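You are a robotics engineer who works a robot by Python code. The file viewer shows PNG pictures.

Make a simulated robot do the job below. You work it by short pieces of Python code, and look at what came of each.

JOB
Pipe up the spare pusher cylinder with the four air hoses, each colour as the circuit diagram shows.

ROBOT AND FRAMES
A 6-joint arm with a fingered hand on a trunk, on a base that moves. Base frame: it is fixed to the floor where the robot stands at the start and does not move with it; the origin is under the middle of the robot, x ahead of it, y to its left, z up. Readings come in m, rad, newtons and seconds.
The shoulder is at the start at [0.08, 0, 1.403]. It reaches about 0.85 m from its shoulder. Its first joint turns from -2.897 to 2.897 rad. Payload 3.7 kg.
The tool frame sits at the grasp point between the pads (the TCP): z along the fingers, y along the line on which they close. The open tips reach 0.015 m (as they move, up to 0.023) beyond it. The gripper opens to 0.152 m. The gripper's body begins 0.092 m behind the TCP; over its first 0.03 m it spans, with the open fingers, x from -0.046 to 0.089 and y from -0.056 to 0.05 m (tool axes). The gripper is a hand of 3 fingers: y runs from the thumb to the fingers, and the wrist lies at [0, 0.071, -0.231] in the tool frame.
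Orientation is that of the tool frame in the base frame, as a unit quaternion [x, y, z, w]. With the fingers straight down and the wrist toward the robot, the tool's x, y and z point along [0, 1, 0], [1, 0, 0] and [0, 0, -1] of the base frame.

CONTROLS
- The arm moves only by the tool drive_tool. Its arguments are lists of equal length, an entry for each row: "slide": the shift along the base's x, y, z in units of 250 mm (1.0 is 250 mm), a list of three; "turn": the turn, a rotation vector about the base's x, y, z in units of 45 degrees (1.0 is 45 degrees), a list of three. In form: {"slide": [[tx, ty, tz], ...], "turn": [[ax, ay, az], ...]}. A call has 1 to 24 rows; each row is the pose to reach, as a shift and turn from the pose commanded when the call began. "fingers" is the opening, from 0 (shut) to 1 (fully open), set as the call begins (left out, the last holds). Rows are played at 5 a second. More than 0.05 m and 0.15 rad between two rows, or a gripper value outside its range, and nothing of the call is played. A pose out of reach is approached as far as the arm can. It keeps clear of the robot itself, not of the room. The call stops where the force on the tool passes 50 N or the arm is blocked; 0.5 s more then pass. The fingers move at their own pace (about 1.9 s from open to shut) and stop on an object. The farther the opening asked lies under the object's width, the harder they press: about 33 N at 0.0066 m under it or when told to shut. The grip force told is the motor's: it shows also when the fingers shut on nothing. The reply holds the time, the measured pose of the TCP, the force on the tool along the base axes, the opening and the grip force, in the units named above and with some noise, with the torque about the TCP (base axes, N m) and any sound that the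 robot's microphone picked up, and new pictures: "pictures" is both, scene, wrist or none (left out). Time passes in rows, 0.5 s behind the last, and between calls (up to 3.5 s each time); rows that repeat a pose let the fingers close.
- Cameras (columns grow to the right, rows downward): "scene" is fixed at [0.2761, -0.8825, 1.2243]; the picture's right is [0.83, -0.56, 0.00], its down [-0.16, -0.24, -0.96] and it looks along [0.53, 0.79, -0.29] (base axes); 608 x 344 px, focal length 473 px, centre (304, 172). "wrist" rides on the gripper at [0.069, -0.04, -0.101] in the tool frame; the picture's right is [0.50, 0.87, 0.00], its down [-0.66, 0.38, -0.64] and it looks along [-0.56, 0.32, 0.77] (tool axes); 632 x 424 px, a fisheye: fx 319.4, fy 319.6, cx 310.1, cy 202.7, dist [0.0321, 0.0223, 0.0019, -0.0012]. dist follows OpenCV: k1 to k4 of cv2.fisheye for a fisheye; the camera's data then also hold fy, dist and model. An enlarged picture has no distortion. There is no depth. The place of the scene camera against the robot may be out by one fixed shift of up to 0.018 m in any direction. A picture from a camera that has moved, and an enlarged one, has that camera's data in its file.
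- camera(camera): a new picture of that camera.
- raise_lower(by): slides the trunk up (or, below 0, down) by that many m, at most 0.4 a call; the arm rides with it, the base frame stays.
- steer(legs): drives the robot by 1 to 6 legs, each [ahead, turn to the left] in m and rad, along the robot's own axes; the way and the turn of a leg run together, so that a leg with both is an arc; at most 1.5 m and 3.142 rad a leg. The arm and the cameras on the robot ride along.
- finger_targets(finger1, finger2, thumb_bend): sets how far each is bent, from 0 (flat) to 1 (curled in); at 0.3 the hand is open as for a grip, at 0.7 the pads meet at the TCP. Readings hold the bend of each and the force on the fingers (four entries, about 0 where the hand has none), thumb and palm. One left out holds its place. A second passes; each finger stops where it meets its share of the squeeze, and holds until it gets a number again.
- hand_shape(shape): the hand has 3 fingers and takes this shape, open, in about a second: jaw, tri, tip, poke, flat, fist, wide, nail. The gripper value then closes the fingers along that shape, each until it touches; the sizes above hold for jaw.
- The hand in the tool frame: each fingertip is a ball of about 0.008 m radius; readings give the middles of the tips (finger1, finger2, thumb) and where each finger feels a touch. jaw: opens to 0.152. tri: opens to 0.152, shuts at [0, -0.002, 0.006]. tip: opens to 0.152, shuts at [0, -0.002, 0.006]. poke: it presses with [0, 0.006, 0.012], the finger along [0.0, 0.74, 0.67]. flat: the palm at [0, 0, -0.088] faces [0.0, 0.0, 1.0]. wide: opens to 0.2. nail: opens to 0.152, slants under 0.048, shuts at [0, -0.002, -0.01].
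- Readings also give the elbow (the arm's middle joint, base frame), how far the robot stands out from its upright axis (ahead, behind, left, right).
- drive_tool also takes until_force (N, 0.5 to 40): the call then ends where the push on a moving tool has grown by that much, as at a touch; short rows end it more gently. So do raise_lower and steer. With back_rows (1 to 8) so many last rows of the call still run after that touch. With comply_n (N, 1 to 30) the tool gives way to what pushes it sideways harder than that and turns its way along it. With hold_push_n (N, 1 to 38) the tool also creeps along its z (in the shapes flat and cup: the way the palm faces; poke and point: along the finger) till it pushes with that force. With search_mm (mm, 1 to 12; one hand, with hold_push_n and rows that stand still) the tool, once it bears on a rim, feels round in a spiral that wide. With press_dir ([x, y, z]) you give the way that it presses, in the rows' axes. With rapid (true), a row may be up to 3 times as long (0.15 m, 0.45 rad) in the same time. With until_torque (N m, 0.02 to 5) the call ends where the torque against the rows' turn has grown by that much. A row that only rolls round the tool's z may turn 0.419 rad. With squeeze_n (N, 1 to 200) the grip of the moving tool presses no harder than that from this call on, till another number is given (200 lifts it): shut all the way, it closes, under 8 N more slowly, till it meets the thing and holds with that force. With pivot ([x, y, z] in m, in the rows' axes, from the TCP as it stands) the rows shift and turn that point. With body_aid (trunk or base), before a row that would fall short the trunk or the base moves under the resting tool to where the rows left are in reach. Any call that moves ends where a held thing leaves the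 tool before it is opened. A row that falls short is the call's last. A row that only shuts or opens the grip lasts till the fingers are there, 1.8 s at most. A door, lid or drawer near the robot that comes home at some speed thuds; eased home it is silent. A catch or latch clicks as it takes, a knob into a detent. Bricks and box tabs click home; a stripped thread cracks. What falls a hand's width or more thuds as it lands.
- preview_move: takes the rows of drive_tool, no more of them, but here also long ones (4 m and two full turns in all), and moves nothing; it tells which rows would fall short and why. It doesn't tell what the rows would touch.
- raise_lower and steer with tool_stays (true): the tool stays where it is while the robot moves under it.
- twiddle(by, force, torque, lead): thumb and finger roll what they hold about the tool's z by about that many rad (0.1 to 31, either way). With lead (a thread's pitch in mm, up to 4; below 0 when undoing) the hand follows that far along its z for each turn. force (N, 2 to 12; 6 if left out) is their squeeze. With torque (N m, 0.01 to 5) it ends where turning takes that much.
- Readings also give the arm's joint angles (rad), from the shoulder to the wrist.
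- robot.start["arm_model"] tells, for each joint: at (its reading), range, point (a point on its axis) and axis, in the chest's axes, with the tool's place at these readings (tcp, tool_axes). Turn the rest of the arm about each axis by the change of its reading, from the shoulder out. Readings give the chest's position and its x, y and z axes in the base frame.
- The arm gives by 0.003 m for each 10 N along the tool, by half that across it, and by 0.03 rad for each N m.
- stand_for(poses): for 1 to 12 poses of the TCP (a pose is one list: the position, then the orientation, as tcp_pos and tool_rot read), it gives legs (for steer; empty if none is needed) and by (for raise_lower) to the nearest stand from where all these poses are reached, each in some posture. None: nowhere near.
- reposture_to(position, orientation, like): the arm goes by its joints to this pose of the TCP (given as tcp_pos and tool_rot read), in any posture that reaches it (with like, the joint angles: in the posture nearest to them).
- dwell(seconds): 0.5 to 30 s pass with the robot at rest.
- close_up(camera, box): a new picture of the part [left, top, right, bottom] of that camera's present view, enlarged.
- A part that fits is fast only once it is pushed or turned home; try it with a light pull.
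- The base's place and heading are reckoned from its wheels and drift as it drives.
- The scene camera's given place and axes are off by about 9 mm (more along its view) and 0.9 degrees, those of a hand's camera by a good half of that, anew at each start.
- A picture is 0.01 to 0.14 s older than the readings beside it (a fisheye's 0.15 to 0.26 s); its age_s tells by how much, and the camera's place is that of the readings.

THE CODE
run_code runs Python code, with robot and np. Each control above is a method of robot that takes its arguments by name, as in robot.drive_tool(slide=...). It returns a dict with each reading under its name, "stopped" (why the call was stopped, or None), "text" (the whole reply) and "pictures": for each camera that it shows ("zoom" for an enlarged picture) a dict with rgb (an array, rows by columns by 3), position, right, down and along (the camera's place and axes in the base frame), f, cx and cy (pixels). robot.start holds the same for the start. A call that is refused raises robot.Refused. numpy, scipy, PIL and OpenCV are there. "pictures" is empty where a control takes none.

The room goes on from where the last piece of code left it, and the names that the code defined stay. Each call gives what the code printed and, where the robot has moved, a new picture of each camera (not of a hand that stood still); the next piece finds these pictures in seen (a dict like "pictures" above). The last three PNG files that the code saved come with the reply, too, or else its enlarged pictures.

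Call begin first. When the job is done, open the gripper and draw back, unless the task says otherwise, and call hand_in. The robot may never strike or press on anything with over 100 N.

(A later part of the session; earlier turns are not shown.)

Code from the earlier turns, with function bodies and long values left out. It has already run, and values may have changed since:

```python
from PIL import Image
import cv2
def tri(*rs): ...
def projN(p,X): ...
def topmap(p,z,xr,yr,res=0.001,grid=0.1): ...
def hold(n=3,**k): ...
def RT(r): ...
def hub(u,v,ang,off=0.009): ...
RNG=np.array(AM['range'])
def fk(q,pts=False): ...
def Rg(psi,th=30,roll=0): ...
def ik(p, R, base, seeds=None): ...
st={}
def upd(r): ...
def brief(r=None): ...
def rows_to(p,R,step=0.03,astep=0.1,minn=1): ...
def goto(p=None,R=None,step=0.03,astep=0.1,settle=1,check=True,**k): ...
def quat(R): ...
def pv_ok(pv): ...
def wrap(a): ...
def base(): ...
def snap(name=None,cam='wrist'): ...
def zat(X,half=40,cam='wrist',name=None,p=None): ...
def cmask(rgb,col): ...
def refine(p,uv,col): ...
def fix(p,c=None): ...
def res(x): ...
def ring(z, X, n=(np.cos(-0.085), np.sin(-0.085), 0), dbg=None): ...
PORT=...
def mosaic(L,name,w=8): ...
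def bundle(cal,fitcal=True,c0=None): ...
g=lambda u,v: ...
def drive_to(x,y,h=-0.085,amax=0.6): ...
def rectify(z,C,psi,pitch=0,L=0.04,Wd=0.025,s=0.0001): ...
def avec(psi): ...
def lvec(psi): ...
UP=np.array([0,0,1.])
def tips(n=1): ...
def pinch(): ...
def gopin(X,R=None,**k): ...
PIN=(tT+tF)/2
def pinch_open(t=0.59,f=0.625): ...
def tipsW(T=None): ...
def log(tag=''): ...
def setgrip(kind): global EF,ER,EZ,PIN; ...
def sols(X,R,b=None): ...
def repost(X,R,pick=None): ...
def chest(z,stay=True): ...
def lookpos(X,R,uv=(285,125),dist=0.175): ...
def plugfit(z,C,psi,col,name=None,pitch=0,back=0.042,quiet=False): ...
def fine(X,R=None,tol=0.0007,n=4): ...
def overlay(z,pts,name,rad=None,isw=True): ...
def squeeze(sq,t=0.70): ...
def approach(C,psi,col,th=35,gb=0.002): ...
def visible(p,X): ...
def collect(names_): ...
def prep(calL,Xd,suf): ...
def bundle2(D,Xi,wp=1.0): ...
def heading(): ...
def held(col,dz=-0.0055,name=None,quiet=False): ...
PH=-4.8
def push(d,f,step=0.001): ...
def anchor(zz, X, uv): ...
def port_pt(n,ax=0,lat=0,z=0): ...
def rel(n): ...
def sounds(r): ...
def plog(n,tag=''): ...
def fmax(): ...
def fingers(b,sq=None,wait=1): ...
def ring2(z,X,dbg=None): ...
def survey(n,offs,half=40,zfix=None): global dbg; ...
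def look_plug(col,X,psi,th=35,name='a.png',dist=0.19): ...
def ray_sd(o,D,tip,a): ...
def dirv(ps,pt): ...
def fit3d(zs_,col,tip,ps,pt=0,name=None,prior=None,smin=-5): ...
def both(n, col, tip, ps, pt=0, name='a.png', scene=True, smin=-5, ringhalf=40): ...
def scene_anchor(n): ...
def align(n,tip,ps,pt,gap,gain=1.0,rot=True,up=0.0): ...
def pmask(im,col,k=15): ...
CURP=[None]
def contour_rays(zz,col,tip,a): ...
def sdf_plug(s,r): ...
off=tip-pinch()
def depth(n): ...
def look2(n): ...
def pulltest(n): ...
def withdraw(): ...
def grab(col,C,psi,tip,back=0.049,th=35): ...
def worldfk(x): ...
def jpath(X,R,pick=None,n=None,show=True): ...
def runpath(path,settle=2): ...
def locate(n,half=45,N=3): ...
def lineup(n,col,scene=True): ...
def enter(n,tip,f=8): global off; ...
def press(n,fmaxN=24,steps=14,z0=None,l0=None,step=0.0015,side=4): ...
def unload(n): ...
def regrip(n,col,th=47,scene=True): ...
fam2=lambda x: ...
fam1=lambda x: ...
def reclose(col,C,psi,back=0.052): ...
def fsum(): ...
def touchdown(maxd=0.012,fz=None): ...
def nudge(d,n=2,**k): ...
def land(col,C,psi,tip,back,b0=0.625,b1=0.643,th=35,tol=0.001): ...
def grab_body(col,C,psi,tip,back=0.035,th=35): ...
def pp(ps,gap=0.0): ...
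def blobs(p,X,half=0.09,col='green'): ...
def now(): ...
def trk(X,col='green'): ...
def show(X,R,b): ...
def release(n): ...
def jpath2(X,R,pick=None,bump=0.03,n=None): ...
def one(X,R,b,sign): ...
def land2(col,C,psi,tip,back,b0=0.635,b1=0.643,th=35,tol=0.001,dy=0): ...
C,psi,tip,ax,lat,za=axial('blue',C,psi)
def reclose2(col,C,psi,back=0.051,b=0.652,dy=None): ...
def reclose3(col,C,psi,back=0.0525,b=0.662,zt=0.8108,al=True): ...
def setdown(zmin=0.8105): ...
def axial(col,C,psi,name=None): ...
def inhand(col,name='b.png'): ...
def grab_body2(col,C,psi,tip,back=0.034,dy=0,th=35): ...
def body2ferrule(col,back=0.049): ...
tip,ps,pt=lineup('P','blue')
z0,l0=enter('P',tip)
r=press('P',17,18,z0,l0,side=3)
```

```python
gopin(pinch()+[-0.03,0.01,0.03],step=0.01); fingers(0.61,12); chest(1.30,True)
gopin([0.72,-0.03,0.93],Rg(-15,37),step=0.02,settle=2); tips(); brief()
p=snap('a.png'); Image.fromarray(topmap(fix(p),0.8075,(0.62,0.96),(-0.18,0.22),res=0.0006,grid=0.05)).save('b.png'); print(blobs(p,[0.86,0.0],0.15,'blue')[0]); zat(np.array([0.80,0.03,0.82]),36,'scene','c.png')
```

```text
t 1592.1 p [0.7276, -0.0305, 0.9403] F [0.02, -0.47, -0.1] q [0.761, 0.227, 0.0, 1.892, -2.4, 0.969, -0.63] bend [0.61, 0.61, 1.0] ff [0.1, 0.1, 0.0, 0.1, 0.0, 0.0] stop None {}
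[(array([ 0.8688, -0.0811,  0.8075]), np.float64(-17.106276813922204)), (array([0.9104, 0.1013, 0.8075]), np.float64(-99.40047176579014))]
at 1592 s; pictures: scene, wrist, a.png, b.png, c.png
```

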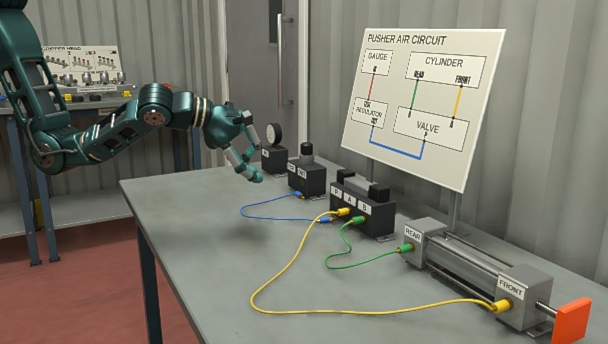

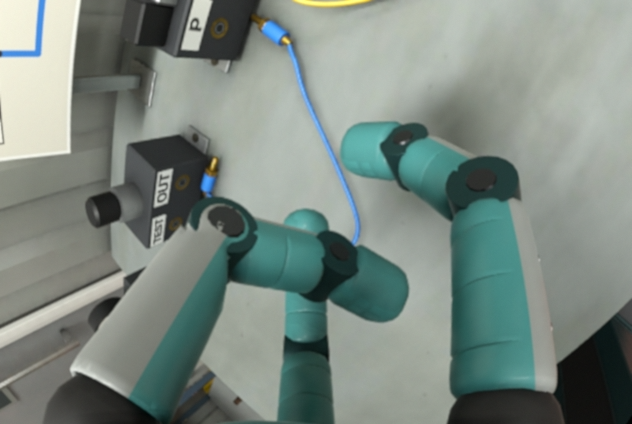

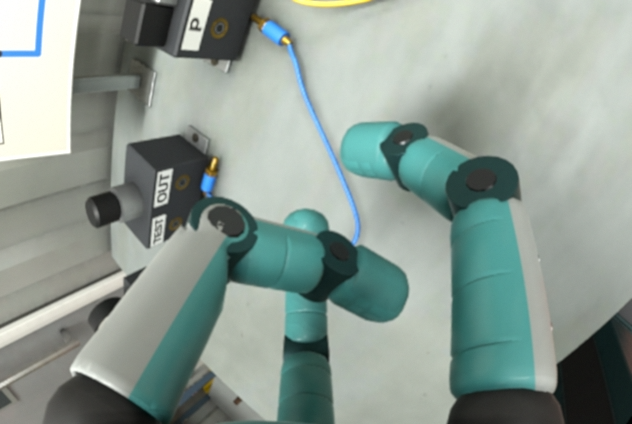

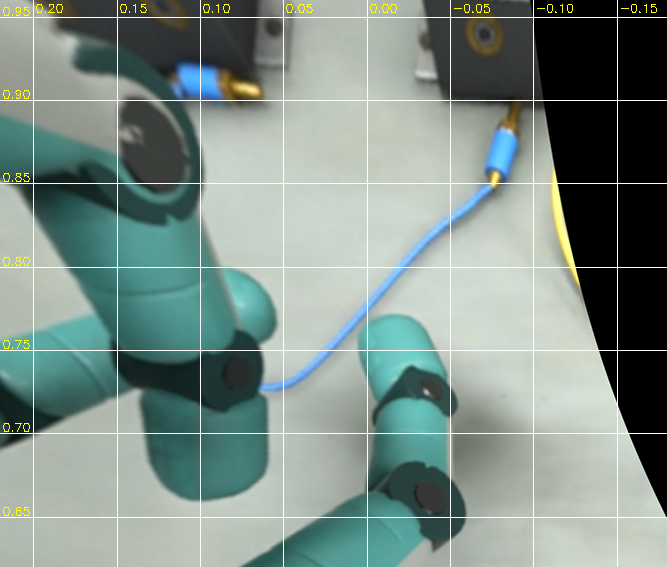

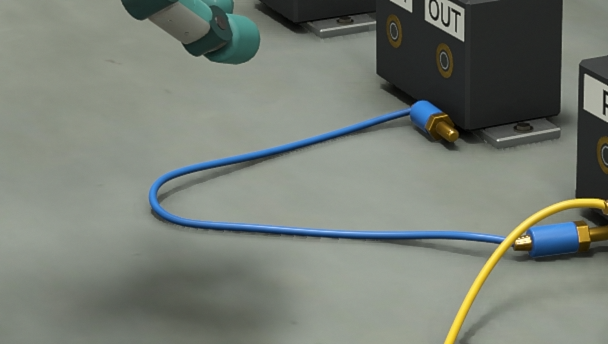

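```python
R=Rg(-55,22); path=jpath2([0.76,0.055,0.88],R,pick=fam2,bump=0.02); runpath(path); fingers(0.70,8,1); chest(1.28,True)
gopin([0.76,0.06,0.825],R,step=0.01,settle=2); gopin([0.76,0.06,0.8128],R,step=0.003,settle=2); log(); z1=zat(np.array([0.80,0.03,0.82]),36,'scene')
gopin([0.72,0.068,0.8128],R,step=0.005); log(); gopin([0.675,0.08,0.8128],R,step=0.005,settle=2); log(); z2=zat(np.array([0.80,0.03,0.82]),36,'scene')
Image.fromarray(np.vstack([z1['rgb'],z2['rgb']])).save('a.png'); brief()
```

```text
[ 0.76  0.2   1.9  -2.36  0.92 -0.67] pinch [ 0.724 -0.027  0.931] wrist [0.534 0.025 1.074] z [ 0.61 -0.17 -0.77] y [-0.75  0.2  -0.64]
[ 0.73  0.05  1.9  -2.08  0.59 -0.97] pinch [ 0.73  -0.014  0.932] wrist [0.517 0.061 1.024] z [ 0.75 -0.27 -0.6 ] y [-0.57  0.18 -0.8 ]
[ 0.61 -0.04  1.87 -1.81  0.26 -1.26] pinch [ 0.736 -0.001  0.931] wrist [0.523 0.103 0.991] z [ 0.79 -0.38 -0.48] y [-0.43  0.23 -0.88]
[ 0.44 -0.06  1.86 -1.53 -0.07 -1.55] pinch [0.741 0.012 0.926] wrist [0.544 0.145 0.979] z [ 0.75 -0.48 -0.46] y [-0.34  0.32 -0.89]
[ 0.29 -0.03  1.86 -1.26 -0.4  -1.84] pinch [0.747 0.025 0.916] wrist [0.574 0.18  0.991] z [ 0.65 -0.54 -0.54] y [-0.32  0.45 -0.84]
[ 0.19  0.08  1.86 -0.98 -0.73 -2.14] pinch [0.753 0.038 0.902] wrist [0.611 0.196 1.023] z [ 0.5  -0.51 -0.7 ] y [-0.37  0.6  -0.71]
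[ 0.18  0.25  1.79 -0.7  -1.06 -2.43] pinch [0.758 0.051 0.885] wrist [0.659 0.184 1.064] z [ 0.29 -0.37 -0.88] y [-0.49  0.74 -0.47]
 pin [0.759  0.0611 0.8123] F [0.07, 0.18, -0.29] f1 [0.0077 0.0031 0.0065] f2 [-0.0076  0.0051  0.006 ] th [-0.0004  0.0283 -0.0444] ff [0.0, 0.0] 0.0 Wz [0.8132 0.8129 0.851 ] 
 pin [0.7199 0.0671 0.8111] F [0.6, 0.4, -0.3] f1 [0.0077 0.0031 0.0065] f2 [-0.0076  0.0051  0.006 ] th [-0.0005  0.0283 -0.0424] ff [0.0, 0.1] 0.0 Wz [0.812  0.8117 0.8479] 
 pin [0.674  0.0802 0.8137] F [-0.36, 0.07, -0.15] f1 [0.0077 0.0031 0.0065] f2 [-0.0076  0.0051  0.006 ] th [ 0.      0.0276 -0.0439] ff [0.0, 0.0] 0.0 Wz [0.8146 0.8143 0.8522] 
t 1616.7 p [0.6778, 0.0748, 0.8218] F [-0.36, 0.07, -0.15] q [0.199, 0.01, 0.0, 1.943, -0.653, -1.073, -2.45] bend [0.7, 0.69, 1.0] ff [0.0, 0.0, 0.0, 0.0, 0.0, 0.1] stop None {}
at 1617 s; pictures: scene, wrist, a.png
```

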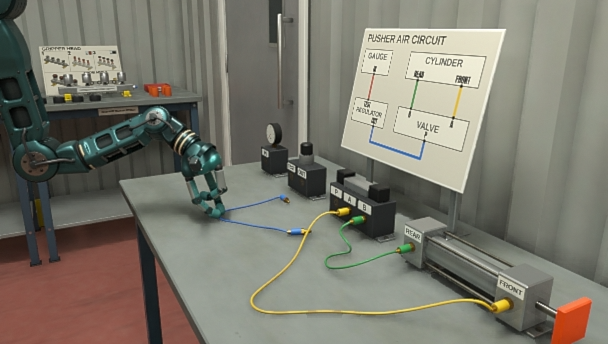

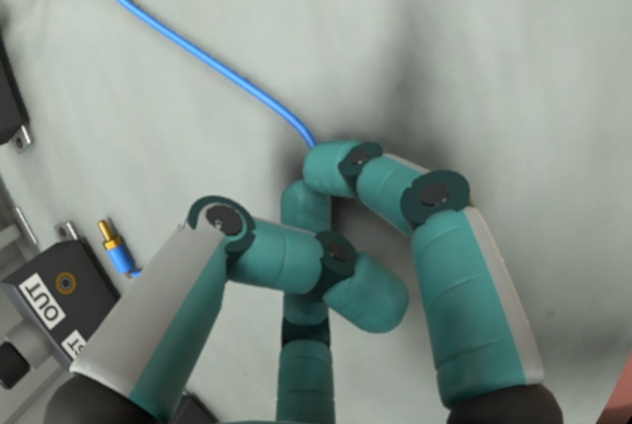

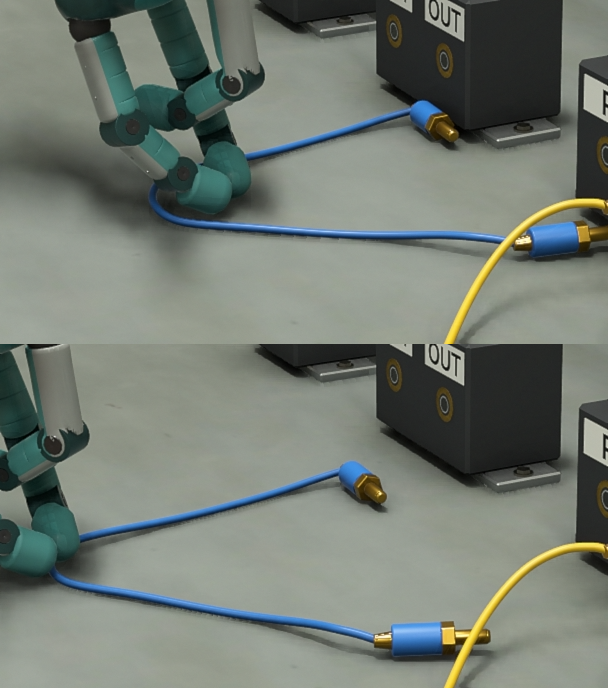

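```python
gopin(pinch()+[0.02,-0.006,0.002],step=0.006); gopin(pinch()+[0.01,-0.005,0.05],step=0.012); fingers(0.61,12); chest(1.24,True)
R=Rg(-55,33); X=np.array([0.80,-0.03,0.8075]); goto(lookpos(X,R,(280,110),0.235),R,step=0.02,astep=0.08); tips()
p=snap('a.png'); Image.fromarray(topmap(fix(p),0.8075,(0.62,0.96),(-0.18,0.22),res=0.0006,grid=0.05)).save('b.png'); print(blobs(p,[0.82,0.0],0.15,'blue')[0]); tips(4); print(blobs(snap(),[0.82,0.0],0.15,'blue')[0]); brief()
```

```text
[(array([ 0.7816, -0.1012,  0.8075]), np.float64(-31.251396510473157))]
[(array([ 0.7818, -0.1014,  0.8075]), np.float64(-31.44614210883035))]
t 1627.6 p [0.7422, 0.013, 0.8981] F [-0.1, 0.13, 0.09] q [0.253, 0.258, 0.0, 1.988, -0.635, -1.119, -2.639] bend [0.61, 0.61, 1.0] ff [0.0, 0.0, 0.1, 0.0, 0.1, 0.1] stop None {}
at 1628 s; pictures: scene, wrist, a.png, b.png
```

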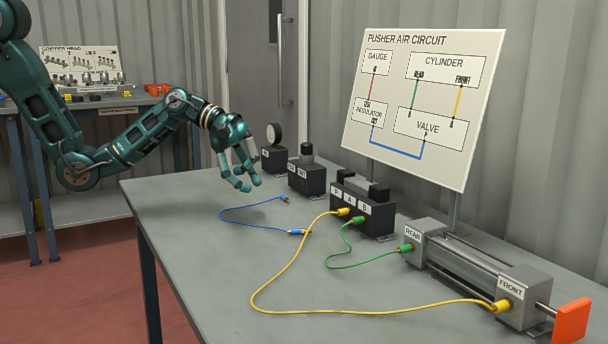

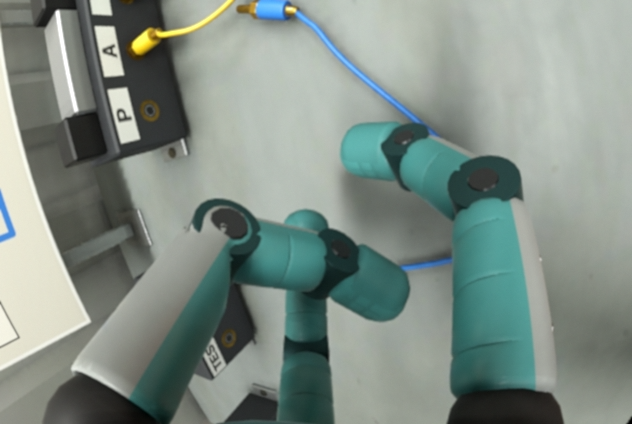

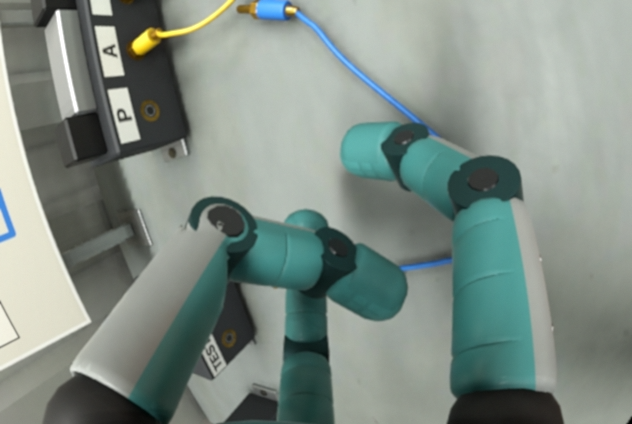

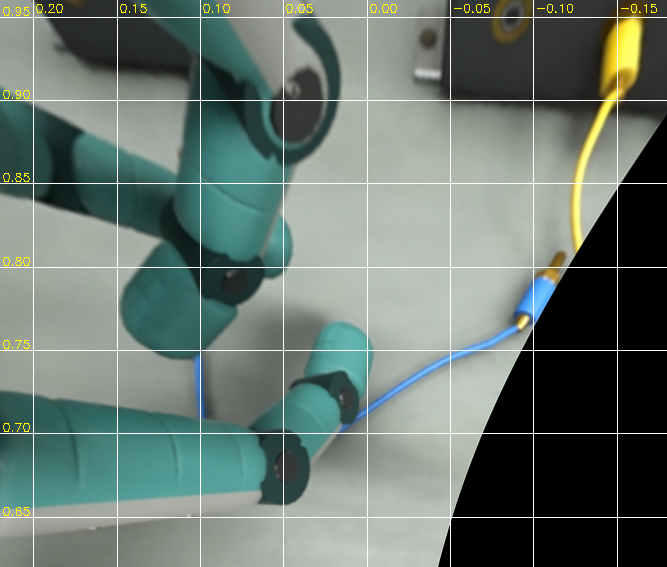

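```python
print(RNG)
for cz in (1.24,1.28,1.32,1.35):
    bb=list(base()); bb[3]=cz
    for h in (-31,-27): print(cz,h,show([0.768,-0.093,0.811],Rg(h,35),bb), show([0.745,-0.08,0.855],Rg(h,35),bb))
```

```text
[[-2.8623  2.8623]
 [-1.1519  2.1642]
 [ 0.      0.    ]
 [ 0.0349  2.5656]
 [-2.8623  2.8623]
 [-2.0071  0.9599]
 [-3.002   3.002 ]]
1.24 -31 [[0.65, 0.37, 1.47, 0.41, -0.57, 2.73], [0.65, 0.37, 1.47, -2.73, 0.57, -0.41]] [[0.67, 0.32, 1.71, 0.34, -0.76, 2.83], [0.67, 0.32, 1.71, -2.8, 0.76, -0.31]]
1.24 -27 [[0.68, 0.38, 1.45, 0.56, -0.61, 2.58], [0.68, 0.38, 1.45, -2.58, 0.61, -0.57]] [[0.7, 0.33, 1.69, 0.47, -0.79, 2.7], [0.7, 0.33, 1.69, -2.67, 0.79, -0.44]]
1.28 -31 [[0.65, 0.36, 1.33, 0.53, -0.44, 2.6], [0.65, 0.36, 1.33, -2.61, 0.44, -0.54]] [[0.67, 0.29, 1.6, 0.4, -0.63, 2.75], [0.67, 0.29, 1.6, -2.74, 0.63, -0.39]]
1.28 -27 [[0.68, 0.37, 1.31, 0.71, -0.49, 2.41], [0.68, 0.37, 1.31, -2.43, 0.49, -0.73]] [[0.7, 0.3, 1.58, 0.55, -0.67, 2.6], [0.7, 0.3, 1.58, -2.59, 0.67, -0.54]]
1.32 -31 [[0.65, 0.37, 1.15, -2.36, 0.31, -0.81], [0.65, 0.37, 1.15, 0.78, -0.31, 2.33]] [[0.67, 0.28, 1.47, 0.5, -0.5, 2.63], [0.67, 0.28, 1.47, -2.64, 0.5, -0.51]]
1.32 -27 [[0.68, 0.39, 1.13, -2.17, 0.38, -1.02], [0.68, 0.39, 1.13, 0.97, -0.38, 2.12]] [[0.7, 0.29, 1.45, 0.67, -0.55, 2.46], [0.7, 0.29, 1.45, -2.47, 0.55, -0.69]]
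1.35 -31 [[0.65, 0.4, 0.99, -1.96, 0.23, -1.23], [0.65, 0.4, 0.99, 1.19, -0.23, 1.91]] [[0.67, 0.28, 1.35, 0.63, -0.4, 2.49], [0.67, 0.28, 1.35, -2.51, 0.4, -0.65]]
1.35 -27 [[0.68, 0.42, 0.97, -1.83, 0.32, -1.38], [0.68, 0.42, 0.97, 1.31, -0.32, 1.76]] [[0.7, 0.29, 1.33, -2.33, 0.46, -0.85], [0.7, 0.29, 1.33, 0.81, -0.46, 2.3]]
at 1628 s; pictures: none, as the robot has not moved
```

```python
chest(1.28,True); X=np.array([0.7818,-0.1014,0.8075]); R=Rg(-28,35)
path=jpath2(lookpos(X,R,(290,115),0.195)+R@PIN,R,pick=lambda x:(x[3]>0)*10,bump=0.02); runpath(path); tips()
z=zat(X,70); C,psi,tip=plugfit(z,X,-31,'blue','b.png')
C,psi,tip,za=land2('blue',C,psi,tip,0.049,b0=0.63); Image.fromarray(za['rgb']).save('a.png'); brief()
```

```text
[ 0.25  0.19  1.9  -0.73 -0.97 -2.49] pinch [0.74  0.016 0.889] wrist [0.633 0.168 1.047] z [ 0.33 -0.47 -0.82] y [-0.46  0.68 -0.57]
[ 0.26  0.08  1.87 -1.04 -0.69 -2.16] pinch [ 0.738 -0.     0.894] wrist [0.608 0.175 1.002] z [ 0.46 -0.6  -0.66] y [-0.35  0.56 -0.75]
[ 0.34  0.02  1.81 -1.35 -0.41 -1.83] pinch [ 0.737 -0.017  0.896] wrist [0.582 0.158 0.967] z [ 0.57 -0.63 -0.53] y [-0.32  0.42 -0.85]
[ 0.48  0.    1.76 -1.67 -0.13 -1.5 ] pinch [ 0.735 -0.033  0.893] wrist [0.558 0.125 0.951] z [ 0.66 -0.59 -0.48] y [-0.36  0.31 -0.88]
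[ 0.61  0.04  1.74 -1.98  0.14 -1.17] pinch [ 0.734 -0.049  0.885] wrist [0.542 0.084 0.956] z [ 0.69 -0.49 -0.52] y [-0.45  0.27 -0.85]
[ 0.7   0.13  1.71 -2.3   0.42 -0.84] pinch [ 0.732 -0.065  0.873] wrist [0.543 0.044 0.98 ] z [ 0.65 -0.39 -0.65] y [-0.59  0.29 -0.76]
[ 0.72  0.28  1.64 -2.61  0.7  -0.51] pinch [ 0.731 -0.081  0.858] wrist [0.567 0.006 1.016] z [ 0.51 -0.27 -0.82] y [-0.72  0.38 -0.57]
plug C [ 0.8028 -0.1169  0.8075] psi 1.5 tip [ 0.8353 -0.1161  0.8075] w stem 0.00 body 14.55 n 0/15
Traceback (most recent call last):
  File "code184", line 4, in <module>
    C,psi,tip,za=land2('blue',C,psi,tip,0.049,b0=0.63); Image.fromarray(za['rgb']).save('a.png'); brief()
                 ~~~~~^^^^^^^^^^^^^^^^^^^^^^^^^^^^^^^^
  File "code159", line 3, in land2
    fingers(b0,12); gopin(G,R,step=0.012,settle=2)
                    ~~~~~^^^^^^^^^^^^^^^^^^^^^^^^^
  File "code21", line 12, in gopin
    return goto(np.array(X)-R@PIN,R,**k)
  File "code9", line 19, in goto
    if 'short' in pv['text'] and not pv_ok(pv): raise Exception(pv['text'])
                                                ^^^^^^^^^^^^^^^^^^^^^^^^^^^
Exception: would fall short: row 6 (row 6: joint 5 at its end (1 is at the shoulder); short by 0.009 m and 0.087 rad; another posture of the arm reaches the last pose; with body_aid the robot looks for a place from which the rows are in reach)
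fingertips at the last pose, as now bent (base frame): [[0.786, -0.135, 0.857], [0.785, -0.097, 0.857], [0.744, -0.117, 0.885]]
at 1641 s; pictures: scene, wrist, b.png
```

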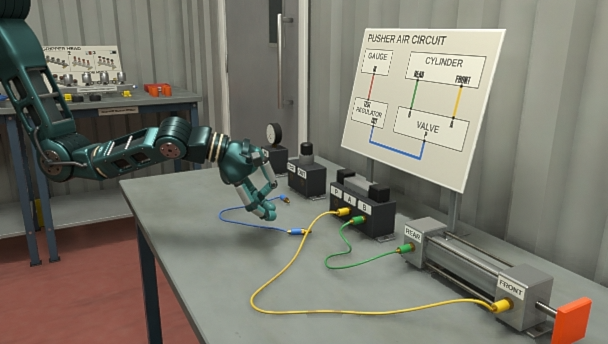

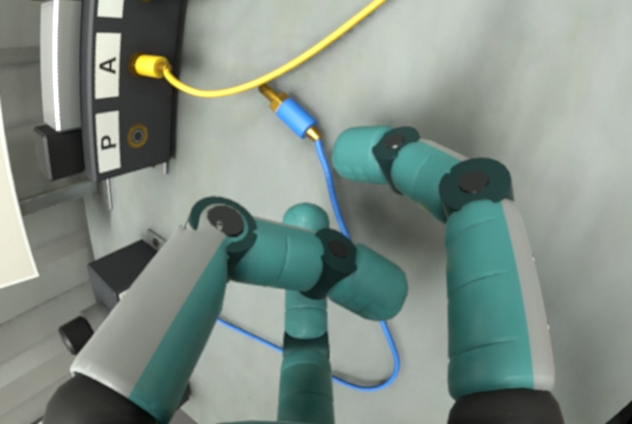

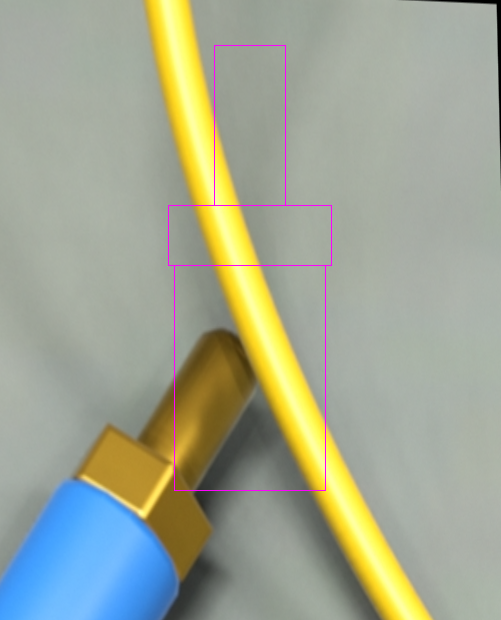

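```python
_pmask=pmask
def pmask(im,col,k=15):
    m=_pmask(im,col,k)
    if col!='yellow' and NOY[0]:
        h=cv2.cvtColor(cv2.GaussianBlur(im,(0,0),1.0),cv2.COLOR_RGB2HSV).astype(int); H,S,V=h[...,0],h[...,1],h[...,2]
        y=((H>=22)&(H<36)&(V>190)&(S>60)).astype('u1'); n,lab,stt,cen=cv2.connectedComponentsWithStats(y)
        for i in range(1,n):
            if max(stt[i,2],stt[i,3])>260: m[cv2.dilate((lab==i).astype('u1'),cv2.getStructuringElement(cv2.MORPH_ELLIPSE,(25,25)))>0]=0
    return m
NOY=[True]
z=zat(X,70); C,psi,tip=plugfit(z,X,-31,'blue','b.png'); print(blobs(snap(),X,0.06,'blue')[0])
```

```text
plug C [ 0.7772 -0.0993  0.8075] psi -30.2 tip [ 0.8053 -0.1156  0.8075] w stem 6.52 body 14.68 n 95/169
[(array([ 0.7777, -0.0997,  0.8075]), np.float64(-35.19627711534563))]
at 1641 s; pictures: b.png
```

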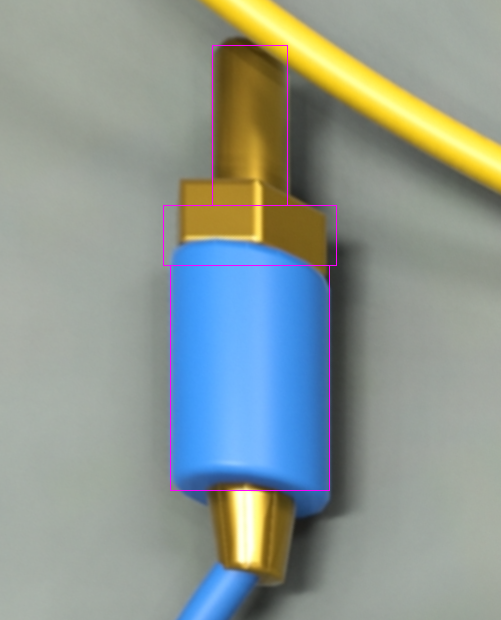

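```python
C,psi,tip,za=land2('blue',C,psi,tip,0.049,b0=0.63); Image.fromarray(za['rgb']).save('a.png'); brief()
```

```text
above pin [ 0.7625 -0.092   0.8225] F [-0.64, -0.35, 0.56] f1 [0.019  0.0117 0.0052] f2 [-0.0191  0.0114  0.0057] th [ 0.0005  0.0293 -0.0404] ff [0.0, 0.1] 0.0 Wz [0.8211 0.8206 0.8484] 
PIN behind tip 49.8 mm, rear lateral -0.4 mm, yaw -0.1
PIN behind tip 50.4 mm, rear lateral 0.2 mm, yaw -0.2
PIN behind tip 48.9 mm, rear lateral -0.2 mm, yaw -0.3
down pin [ 0.7637 -0.0922  0.8105] F [-0.02, 0.31, 0.03] f1 [0.017  0.0094 0.007 ] f2 [-0.0173  0.0097  0.0056] th [ 0.0002  0.0289 -0.0399] ff [0.0, 0.4] 0.1 Wz [0.8089 0.8097 0.8361] [None, [-0.0136, 0.0132, 0.0165], None]
t 1655.2 p [0.7678, -0.0945, 0.8199] F [-0.02, 0.31, 0.03] q [0.667, 0.339, 0.0, 1.37, -2.583, 0.473, -0.579] bend [0.64, 0.64, 0.99] ff [0.0, 0.4, 0.0, 0.0, 0.1, 0.0] stop None {}
at 1655 s; pictures: scene, wrist, a.png
```

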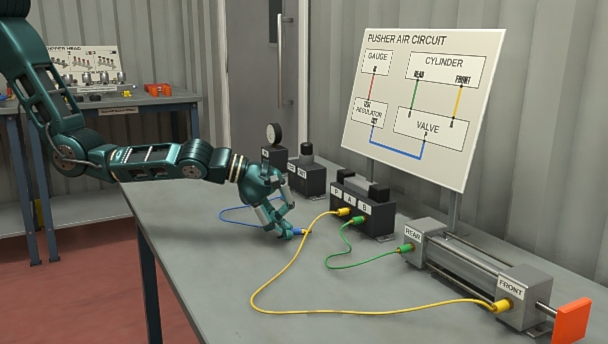

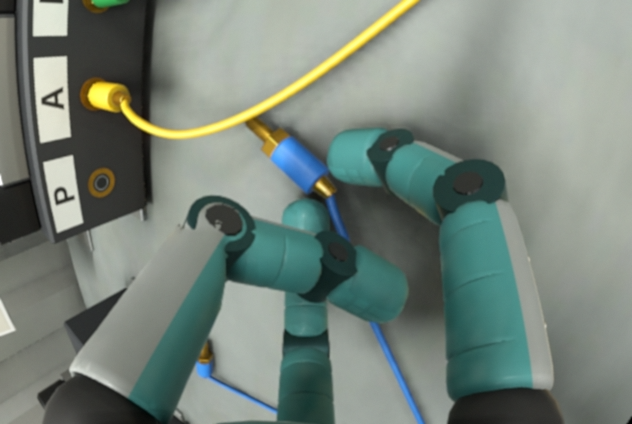

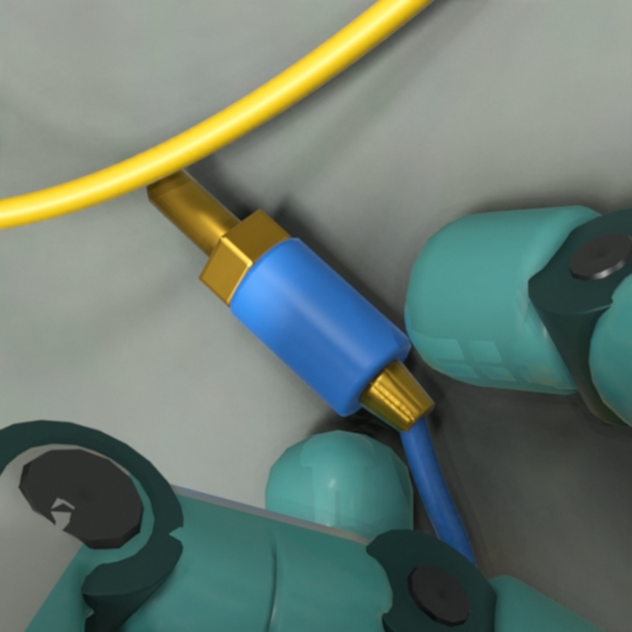

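```python
nudge([0,0,0.0005],1); fingers(0.668,12); log(); fingers(0.70,10,2); log('closed'); zb=zat(pinch()+0.018*avec(psi),95,name='a.png')
fingers(0.714,15); log('sq')
nudge(-0.006*avec(psi)+0.004*UP,3); log(); gopin(pinch()+[-0.012,0.02,0.012],step=0.004,settle=2); log(); inhand('blue')
```

```text
pin [ 0.7637 -0.0922  0.8104] F [0.01, -0.08, 0.25] f1 [0.0141 0.0083 0.0058] f2 [-0.0131  0.0078  0.0055] th [ 0.      0.0295 -0.041 ] ff [0.1, 0.1] 0.1 Wz [0.8104 0.8108 0.8364] 
closed pin [ 0.7635 -0.0922  0.8108] F [-0.41, -0.35, 1.17] f1 [0.0082 0.0051 0.0072] f2 [-0.0079  0.0054  0.0068] th [-0.0003  0.0286 -0.044 ] ff [3.8, 2.5] 0.1 Wz [0.8114 0.8115 0.8398] [[0.0034, 0.0057, 0.0108], [-0.0035, 0.0053, 0.0115], None]
sq pin [ 0.7637 -0.0922  0.8103] F [-0.08, 0.05, 0.23] f1 [0.0065 0.0039 0.0052] f2 [-0.0079  0.0044  0.0061] th [ 0.0001  0.0282 -0.044 ] ff [5.7, 4.6] 0.1 Wz [0.8132 0.8121 0.8398] [[0.003, 0.0047, 0.011], [-0.004, 0.0042, 0.0114], None]
 pin [ 0.7576 -0.09    0.815 ] F [-0.17, 0.38, 0.1] f1 [0.0065 0.0039 0.0052] f2 [-0.0079  0.0044  0.0061] th [ 0.0001  0.0282 -0.044 ] ff [5.8, 4.6] 0.0 Wz [0.8179 0.8168 0.8443] [[0.003, 0.0047, 0.0101], [-0.0034, 0.0046, 0.0103], None]
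 pin [ 0.745  -0.0683  0.8278] F [0.12, -0.03, -0.37] f1 [0.0065 0.0039 0.0052] f2 [-0.0079  0.0044  0.0061] th [ 0.0001  0.0282 -0.044 ] ff [6.0, 4.7] 0.1 Wz [0.8307 0.8296 0.8571] [[0.0023, 0.0056, 0.0102], [-0.0031, 0.0037, 0.0113], None]
in hand: tip ax 52.2 lat 1.6 up -1.3, yaw 5.0 pitch -0.2 rms 0.08 [207]
at 1667 s; pictures: scene, wrist, a.png, b.png
```

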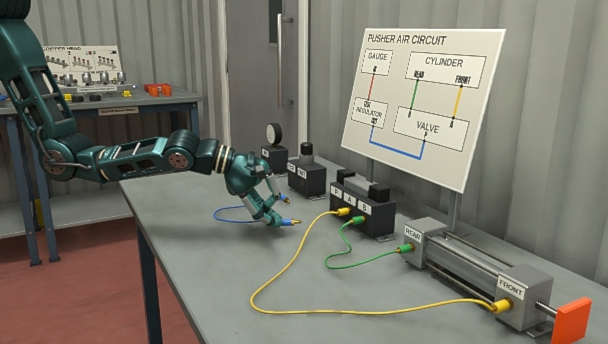

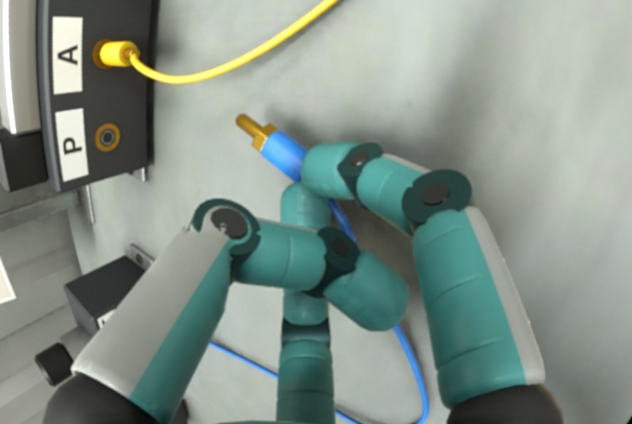

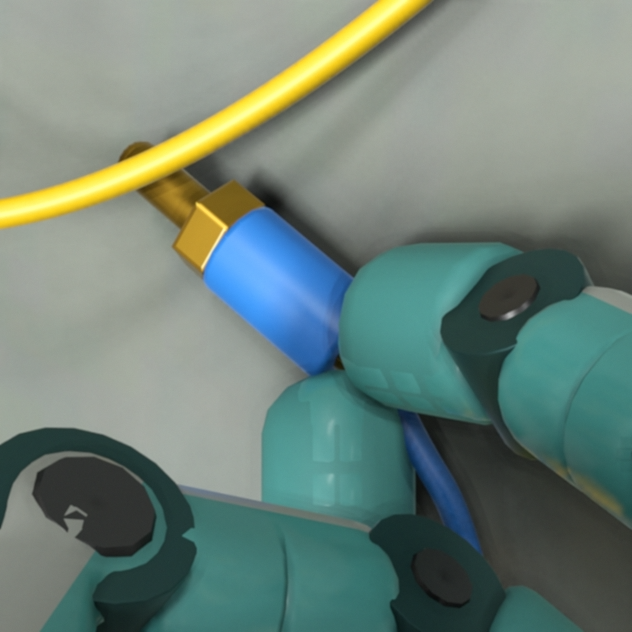

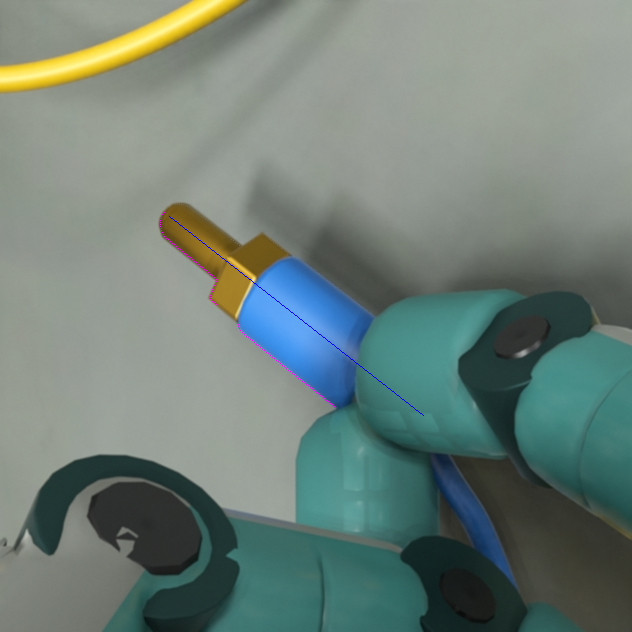

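```python
def enter2(n,col,tip,ps,pt,tries=5,scene=True):
    global off
    for k in range(tries):
        for i in range(5):
            d=tip-PORT[n]
            if -d@avec(PH)<0.013 and abs(d@lvec(PH)-0.0003)<0.0007 and abs(d[2])<0.0007 and max(abs(ps-PH),abs(pt))<3: break
            tip,ps,pt=align(n,tip-0.0003*lvec(PH),ps,pt,0.009,rot=max(abs(ps-PH),abs(pt))>2); tip,ps,pt=both(n,col,tip,ps,pt,scene=scene)
        off=tip-pinch(); z0=rel(n)[2]; l0=rel(n)[1]; gap=-(tip-PORT[n])@avec(PH)
        push(gap+0.0045,2,0.0007); tips(); dd=depth(n); plog(n,'depth %.1f, drift lat %.1f up %.1f'%(dd,(rel(n)[1]-l0)*1e3,(rel(n)[2]-z0)*1e3))
        if fmax()<0.5: return None
        if dd>2.0: return z0,l0
        nudge(-(0.009+dd*1e-3)*avec(PH),4); tip,ps,pt=both(n,col,pinch()+off,ps,pt,scene=scene)
    return None
gopin(port_pt('P',-0.105,0.003,0.010),Rg(PH-6,36),step=0.005,astep=0.03,settle=2); chest(1.25,True); log()
locate('P'); scene_anchor('P'); tip,ps,pt=lineup('P','blue'); zl=enter2('P','blue',tip,ps,pt); print(zl); look2('P'); brief()
```

```text
pin [ 0.7982 -0.0613  0.8519] F [-0.1, 0.4, 0.4] f1 [0.0065 0.0039 0.0052] f2 [-0.0079  0.0044  0.0061] th [ 0.0001  0.0282 -0.044 ] ff [6.3, 4.9] 0.0 Wz [0.8549 0.8539 0.8804] [[0.0028, 0.0054, 0.0114], [-0.0053, 0.0044, 0.012], None]
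P [ 0.9015 -0.0729  0.8418] e 0.3
P [ 0.9005 -0.0721  0.8411] e 0.3
P [ 0.9021 -0.0725  0.8409] e 0.5
scene anchor [339.9845 178.189 ] 0.009367330174384602 0.7740201148485539 [-0.0055  0.0049  0.0012]
in hand: tip ax 53.2 lat 1.2 up 0.2, yaw 3.5 pitch 3.5 rms 0.07 [211]
tip ax -18.2 lat 0.7 up 1.5 mm, yaw -1.6 pitch 1.5 rms 0.11 [245, 127] shift [-0.7838 -0.0321 -0.7729] ring [ 0.0346 -0.3179  1.5472]
tip ax -10.7 lat -0.2 up -0.9 mm, yaw -0.2 pitch -0.2 rms 0.11 [244, 118] shift [0.1142 1.7034 0.9196] ring [-0.6945 -2.0312 -0.2403]
tip ax -9.4 lat -0.2 up 0.2 mm, yaw -0.2 pitch 0.0 rms 0.11 [246, 117] shift [-0.1283  0.2189 -0.0024] ring [ 0.3795 -0.075  -0.298 ]
depth 4.6, drift lat 2.4 up -1.0 rel [-0.0501  0.0024  0.002 ] Fa -1.7 Fl -0.2 Fz 0.1 ff [6.9, 4.8] x [0.0065, -0.0083] [[0.0037, 0.0038, 0.0125], [-0.0044, 0.0039, 0.0109]] 
(np.float64(0.003029447916021333), np.float64(3.8803451218668834e-05))
t 1681.5 p [0.8564, -0.0667, 0.8526] F [-1.76, -0.1, 0.05] q [0.625, 0.599, 0.0, 1.157, -2.244, 0.728, -0.925] bend [0.7, 0.7, 1.0] ff [6.9, 4.8, 0.0, 0.1, 0.0, 0.0] stop None {}
at 1681 s; pictures: scene, wrist, a.png, b.png, c.png
```

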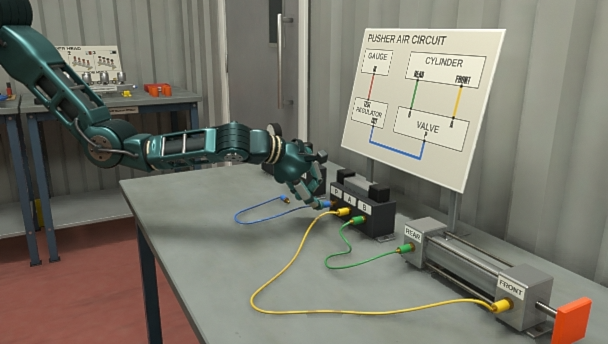

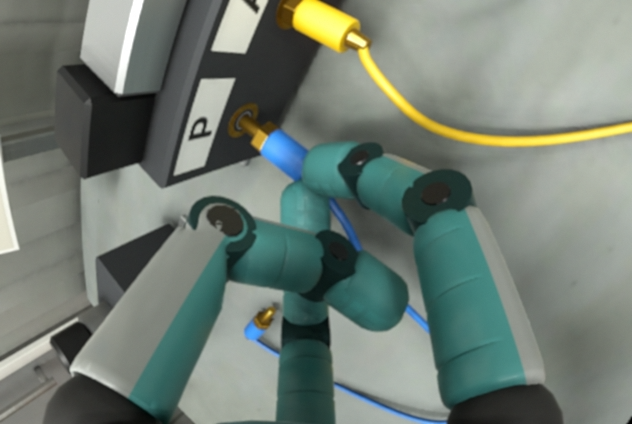

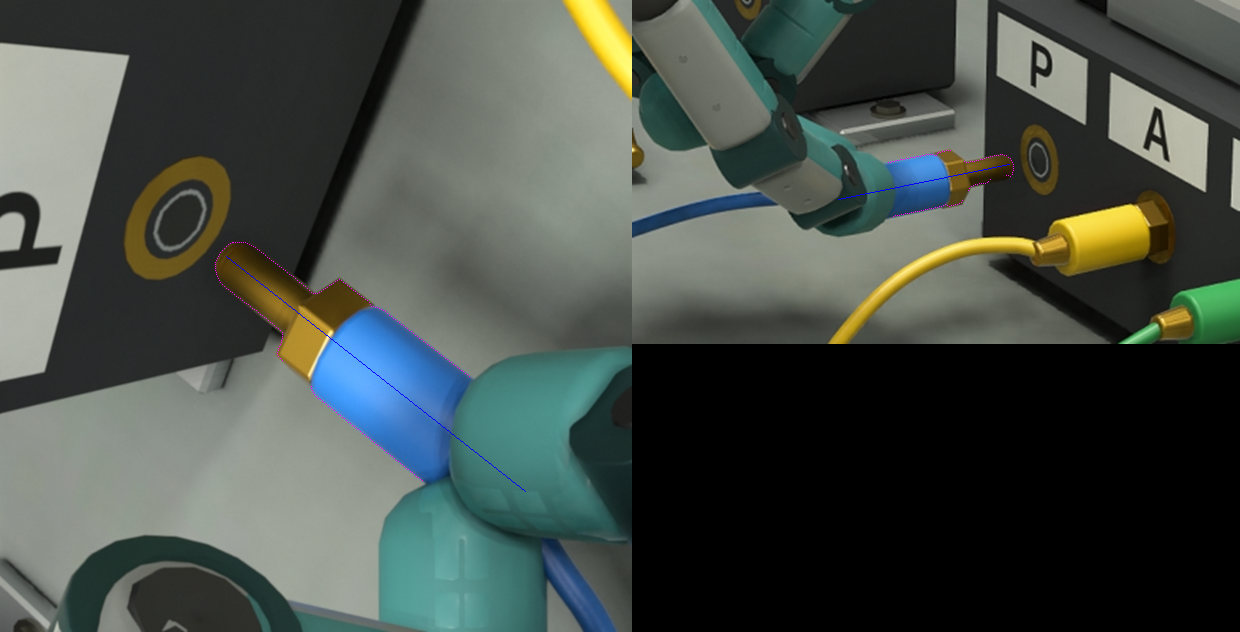

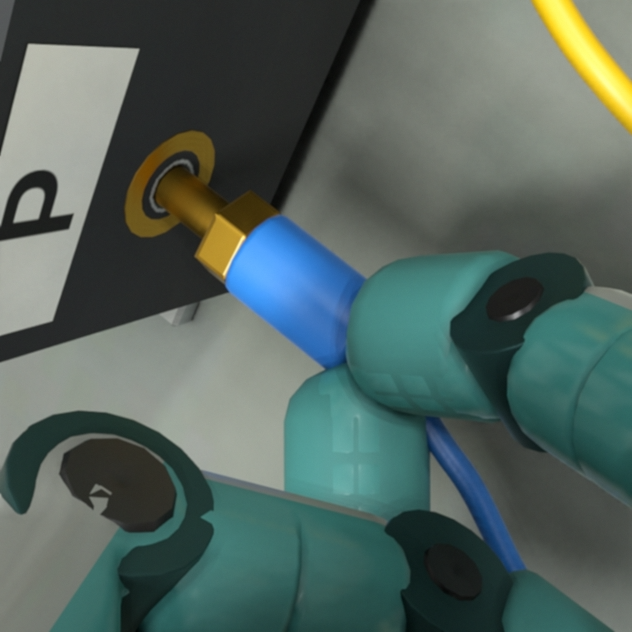

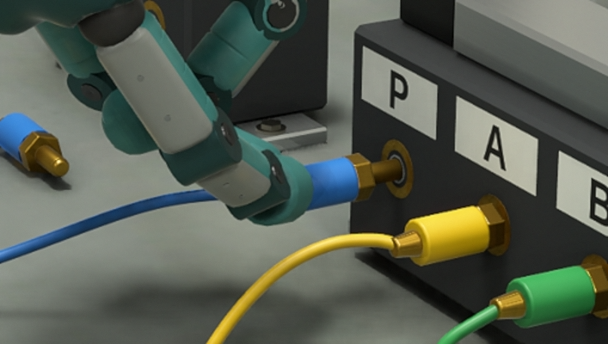

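```python
r=press('P',12.5,16,0.0025,0.001,side=3); print(r); look2('P'); brief()
```

```text
0 rel [-0.0501  0.0014  0.001 ] Fa -3.3 Fl 0.5 Fz -0.2 ff [4.7, 5.1] x [0.0072, -0.0065] [[0.004, 0.0056, 0.0126], [-0.0058, 0.0032, 0.0142]] 
1 rel [-0.0497 -0.0008  0.0022] Fa -5.8 Fl 1.1 Fz -0.2 ff [5.4, 7.8] x [0.0072, -0.0065] [[0.0036, 0.0076, 0.0138], [-0.0049, 0.0011, 0.0142]] 
2 rel [-0.0474  0.0012  0.0018] Fa -5.4 Fl 0.7 Fz 0.4 ff [5.9, 6.7] x [0.0072, -0.0065] [[0.0041, 0.0055, 0.0151], [-0.0057, 0.0029, 0.0135]] 
3 rel [-0.0454  0.0008  0.0029] Fa -4.3 Fl 0.8 Fz 0.1 ff [5.7, 5.7] x [0.0072, -0.0065] [[0.0032, 0.0073, 0.0139], [-0.0056, 0.0026, 0.0145]] 
4 rel [-0.0451  0.0012  0.0032] Fa -6.3 Fl -0.0 Fz 0.4 ff [6.3, 6.1] x [0.0072, -0.0065] [[0.0041, 0.0059, 0.0134], [-0.0059, 0.004, 0.0142]] 
5 rel [-0.0446  0.0023  0.0026] Fa -7.0 Fl 1.9 Fz 1.5 ff [5.2, 9.2] x [0.0082, -0.0065] [[0.0056, 0.0078, 0.0139], [-0.0052, 0.0029, 0.0138]] 
6 rel [-0.0432  0.0018  0.002 ] Fa -8.9 Fl 3.1 Fz 1.6 ff [5.7, 10.9] x [0.0082, -0.0073] [[0.0043, 0.0076, 0.0145], [-0.0053, 0.0028, 0.0141]] 
False
t 1688.6 p [0.8632, -0.0679, 0.8525] F [-8.58, 3.8, 1.65] q [0.616, 0.63, 0.0, 1.101, -2.236, 0.714, -0.939] bend [0.69, 0.71, 1.0] ff [5.7, 10.9, 0.1, 0.0, 0.0, 0.0] stop None {}
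at 1689 s; pictures: scene, wrist, b.png, c.png
```

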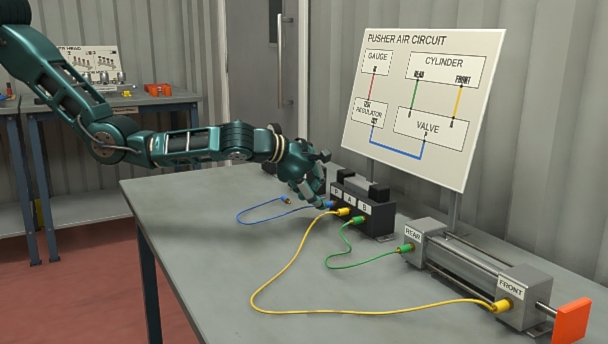

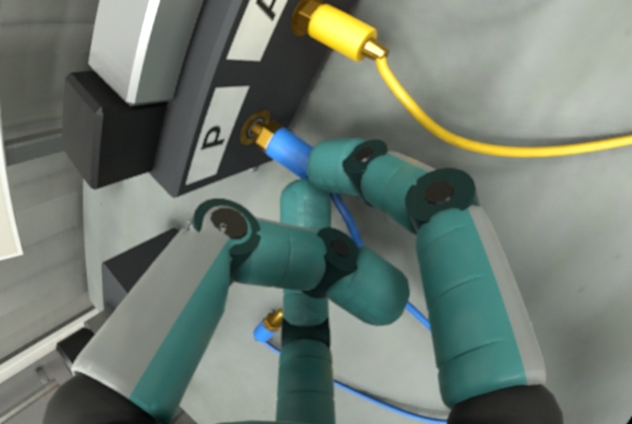

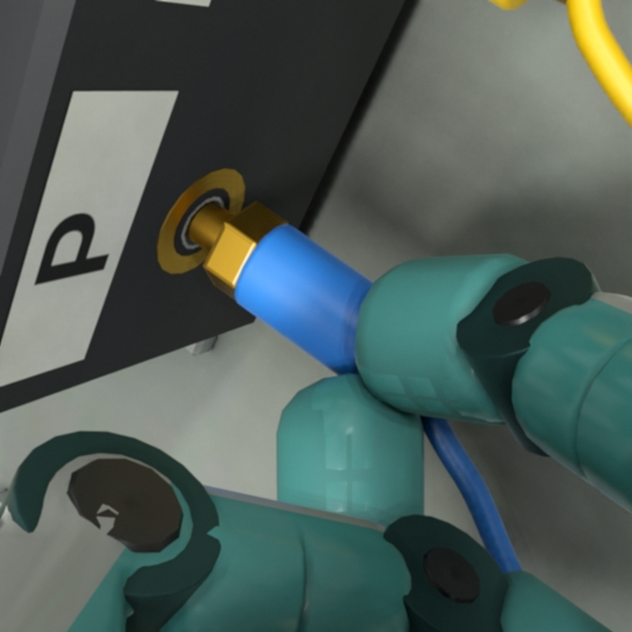

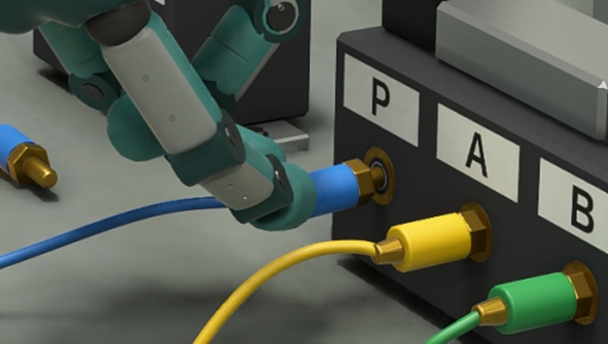

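```python
for i in range(5):
    F=np.array(st['r']['mean force']); c=np.clip([0.0003*(F@lvec(PH)),0.0003*F[2]],-0.001,0.001)
    nudge(0.0012*avec(PH)+c[0]*lvec(PH)+c[1]*UP); plog('P')
    if -np.array(st['r']['mean force'])@avec(PH)>11.5: break
CURP[0]='P'; both('P','blue',port_pt('P',0.008),PH,0,smin=12)
```

```text
rel [-0.0429  0.0013  0.0029] Fa -9.6 Fl 1.5 Fz 1.3 ff [7.3, 8.1] x [0.009, -0.0071] [[0.0056, 0.0056, 0.014], [-0.0046, 0.0033, 0.013]] 
 rel [-0.0429  0.0022  0.0036] Fa -12.1 Fl 1.3 Fz 1.5 ff [7.3, 9.2] x [0.009, -0.0071] [[0.0064, 0.0068, 0.0143], [-0.0047, 0.0027, 0.0131]] 
tip ax 10.6 lat -0.3 up 0.6 mm, yaw 0.3 pitch 2.5 rms 0.13 [150, 54] shift [-0.1767 -0.0226 -0.1226] ring [-0.2673 -0.3169  0.8252]
at 1691 s; pictures: scene, wrist, a.png
```

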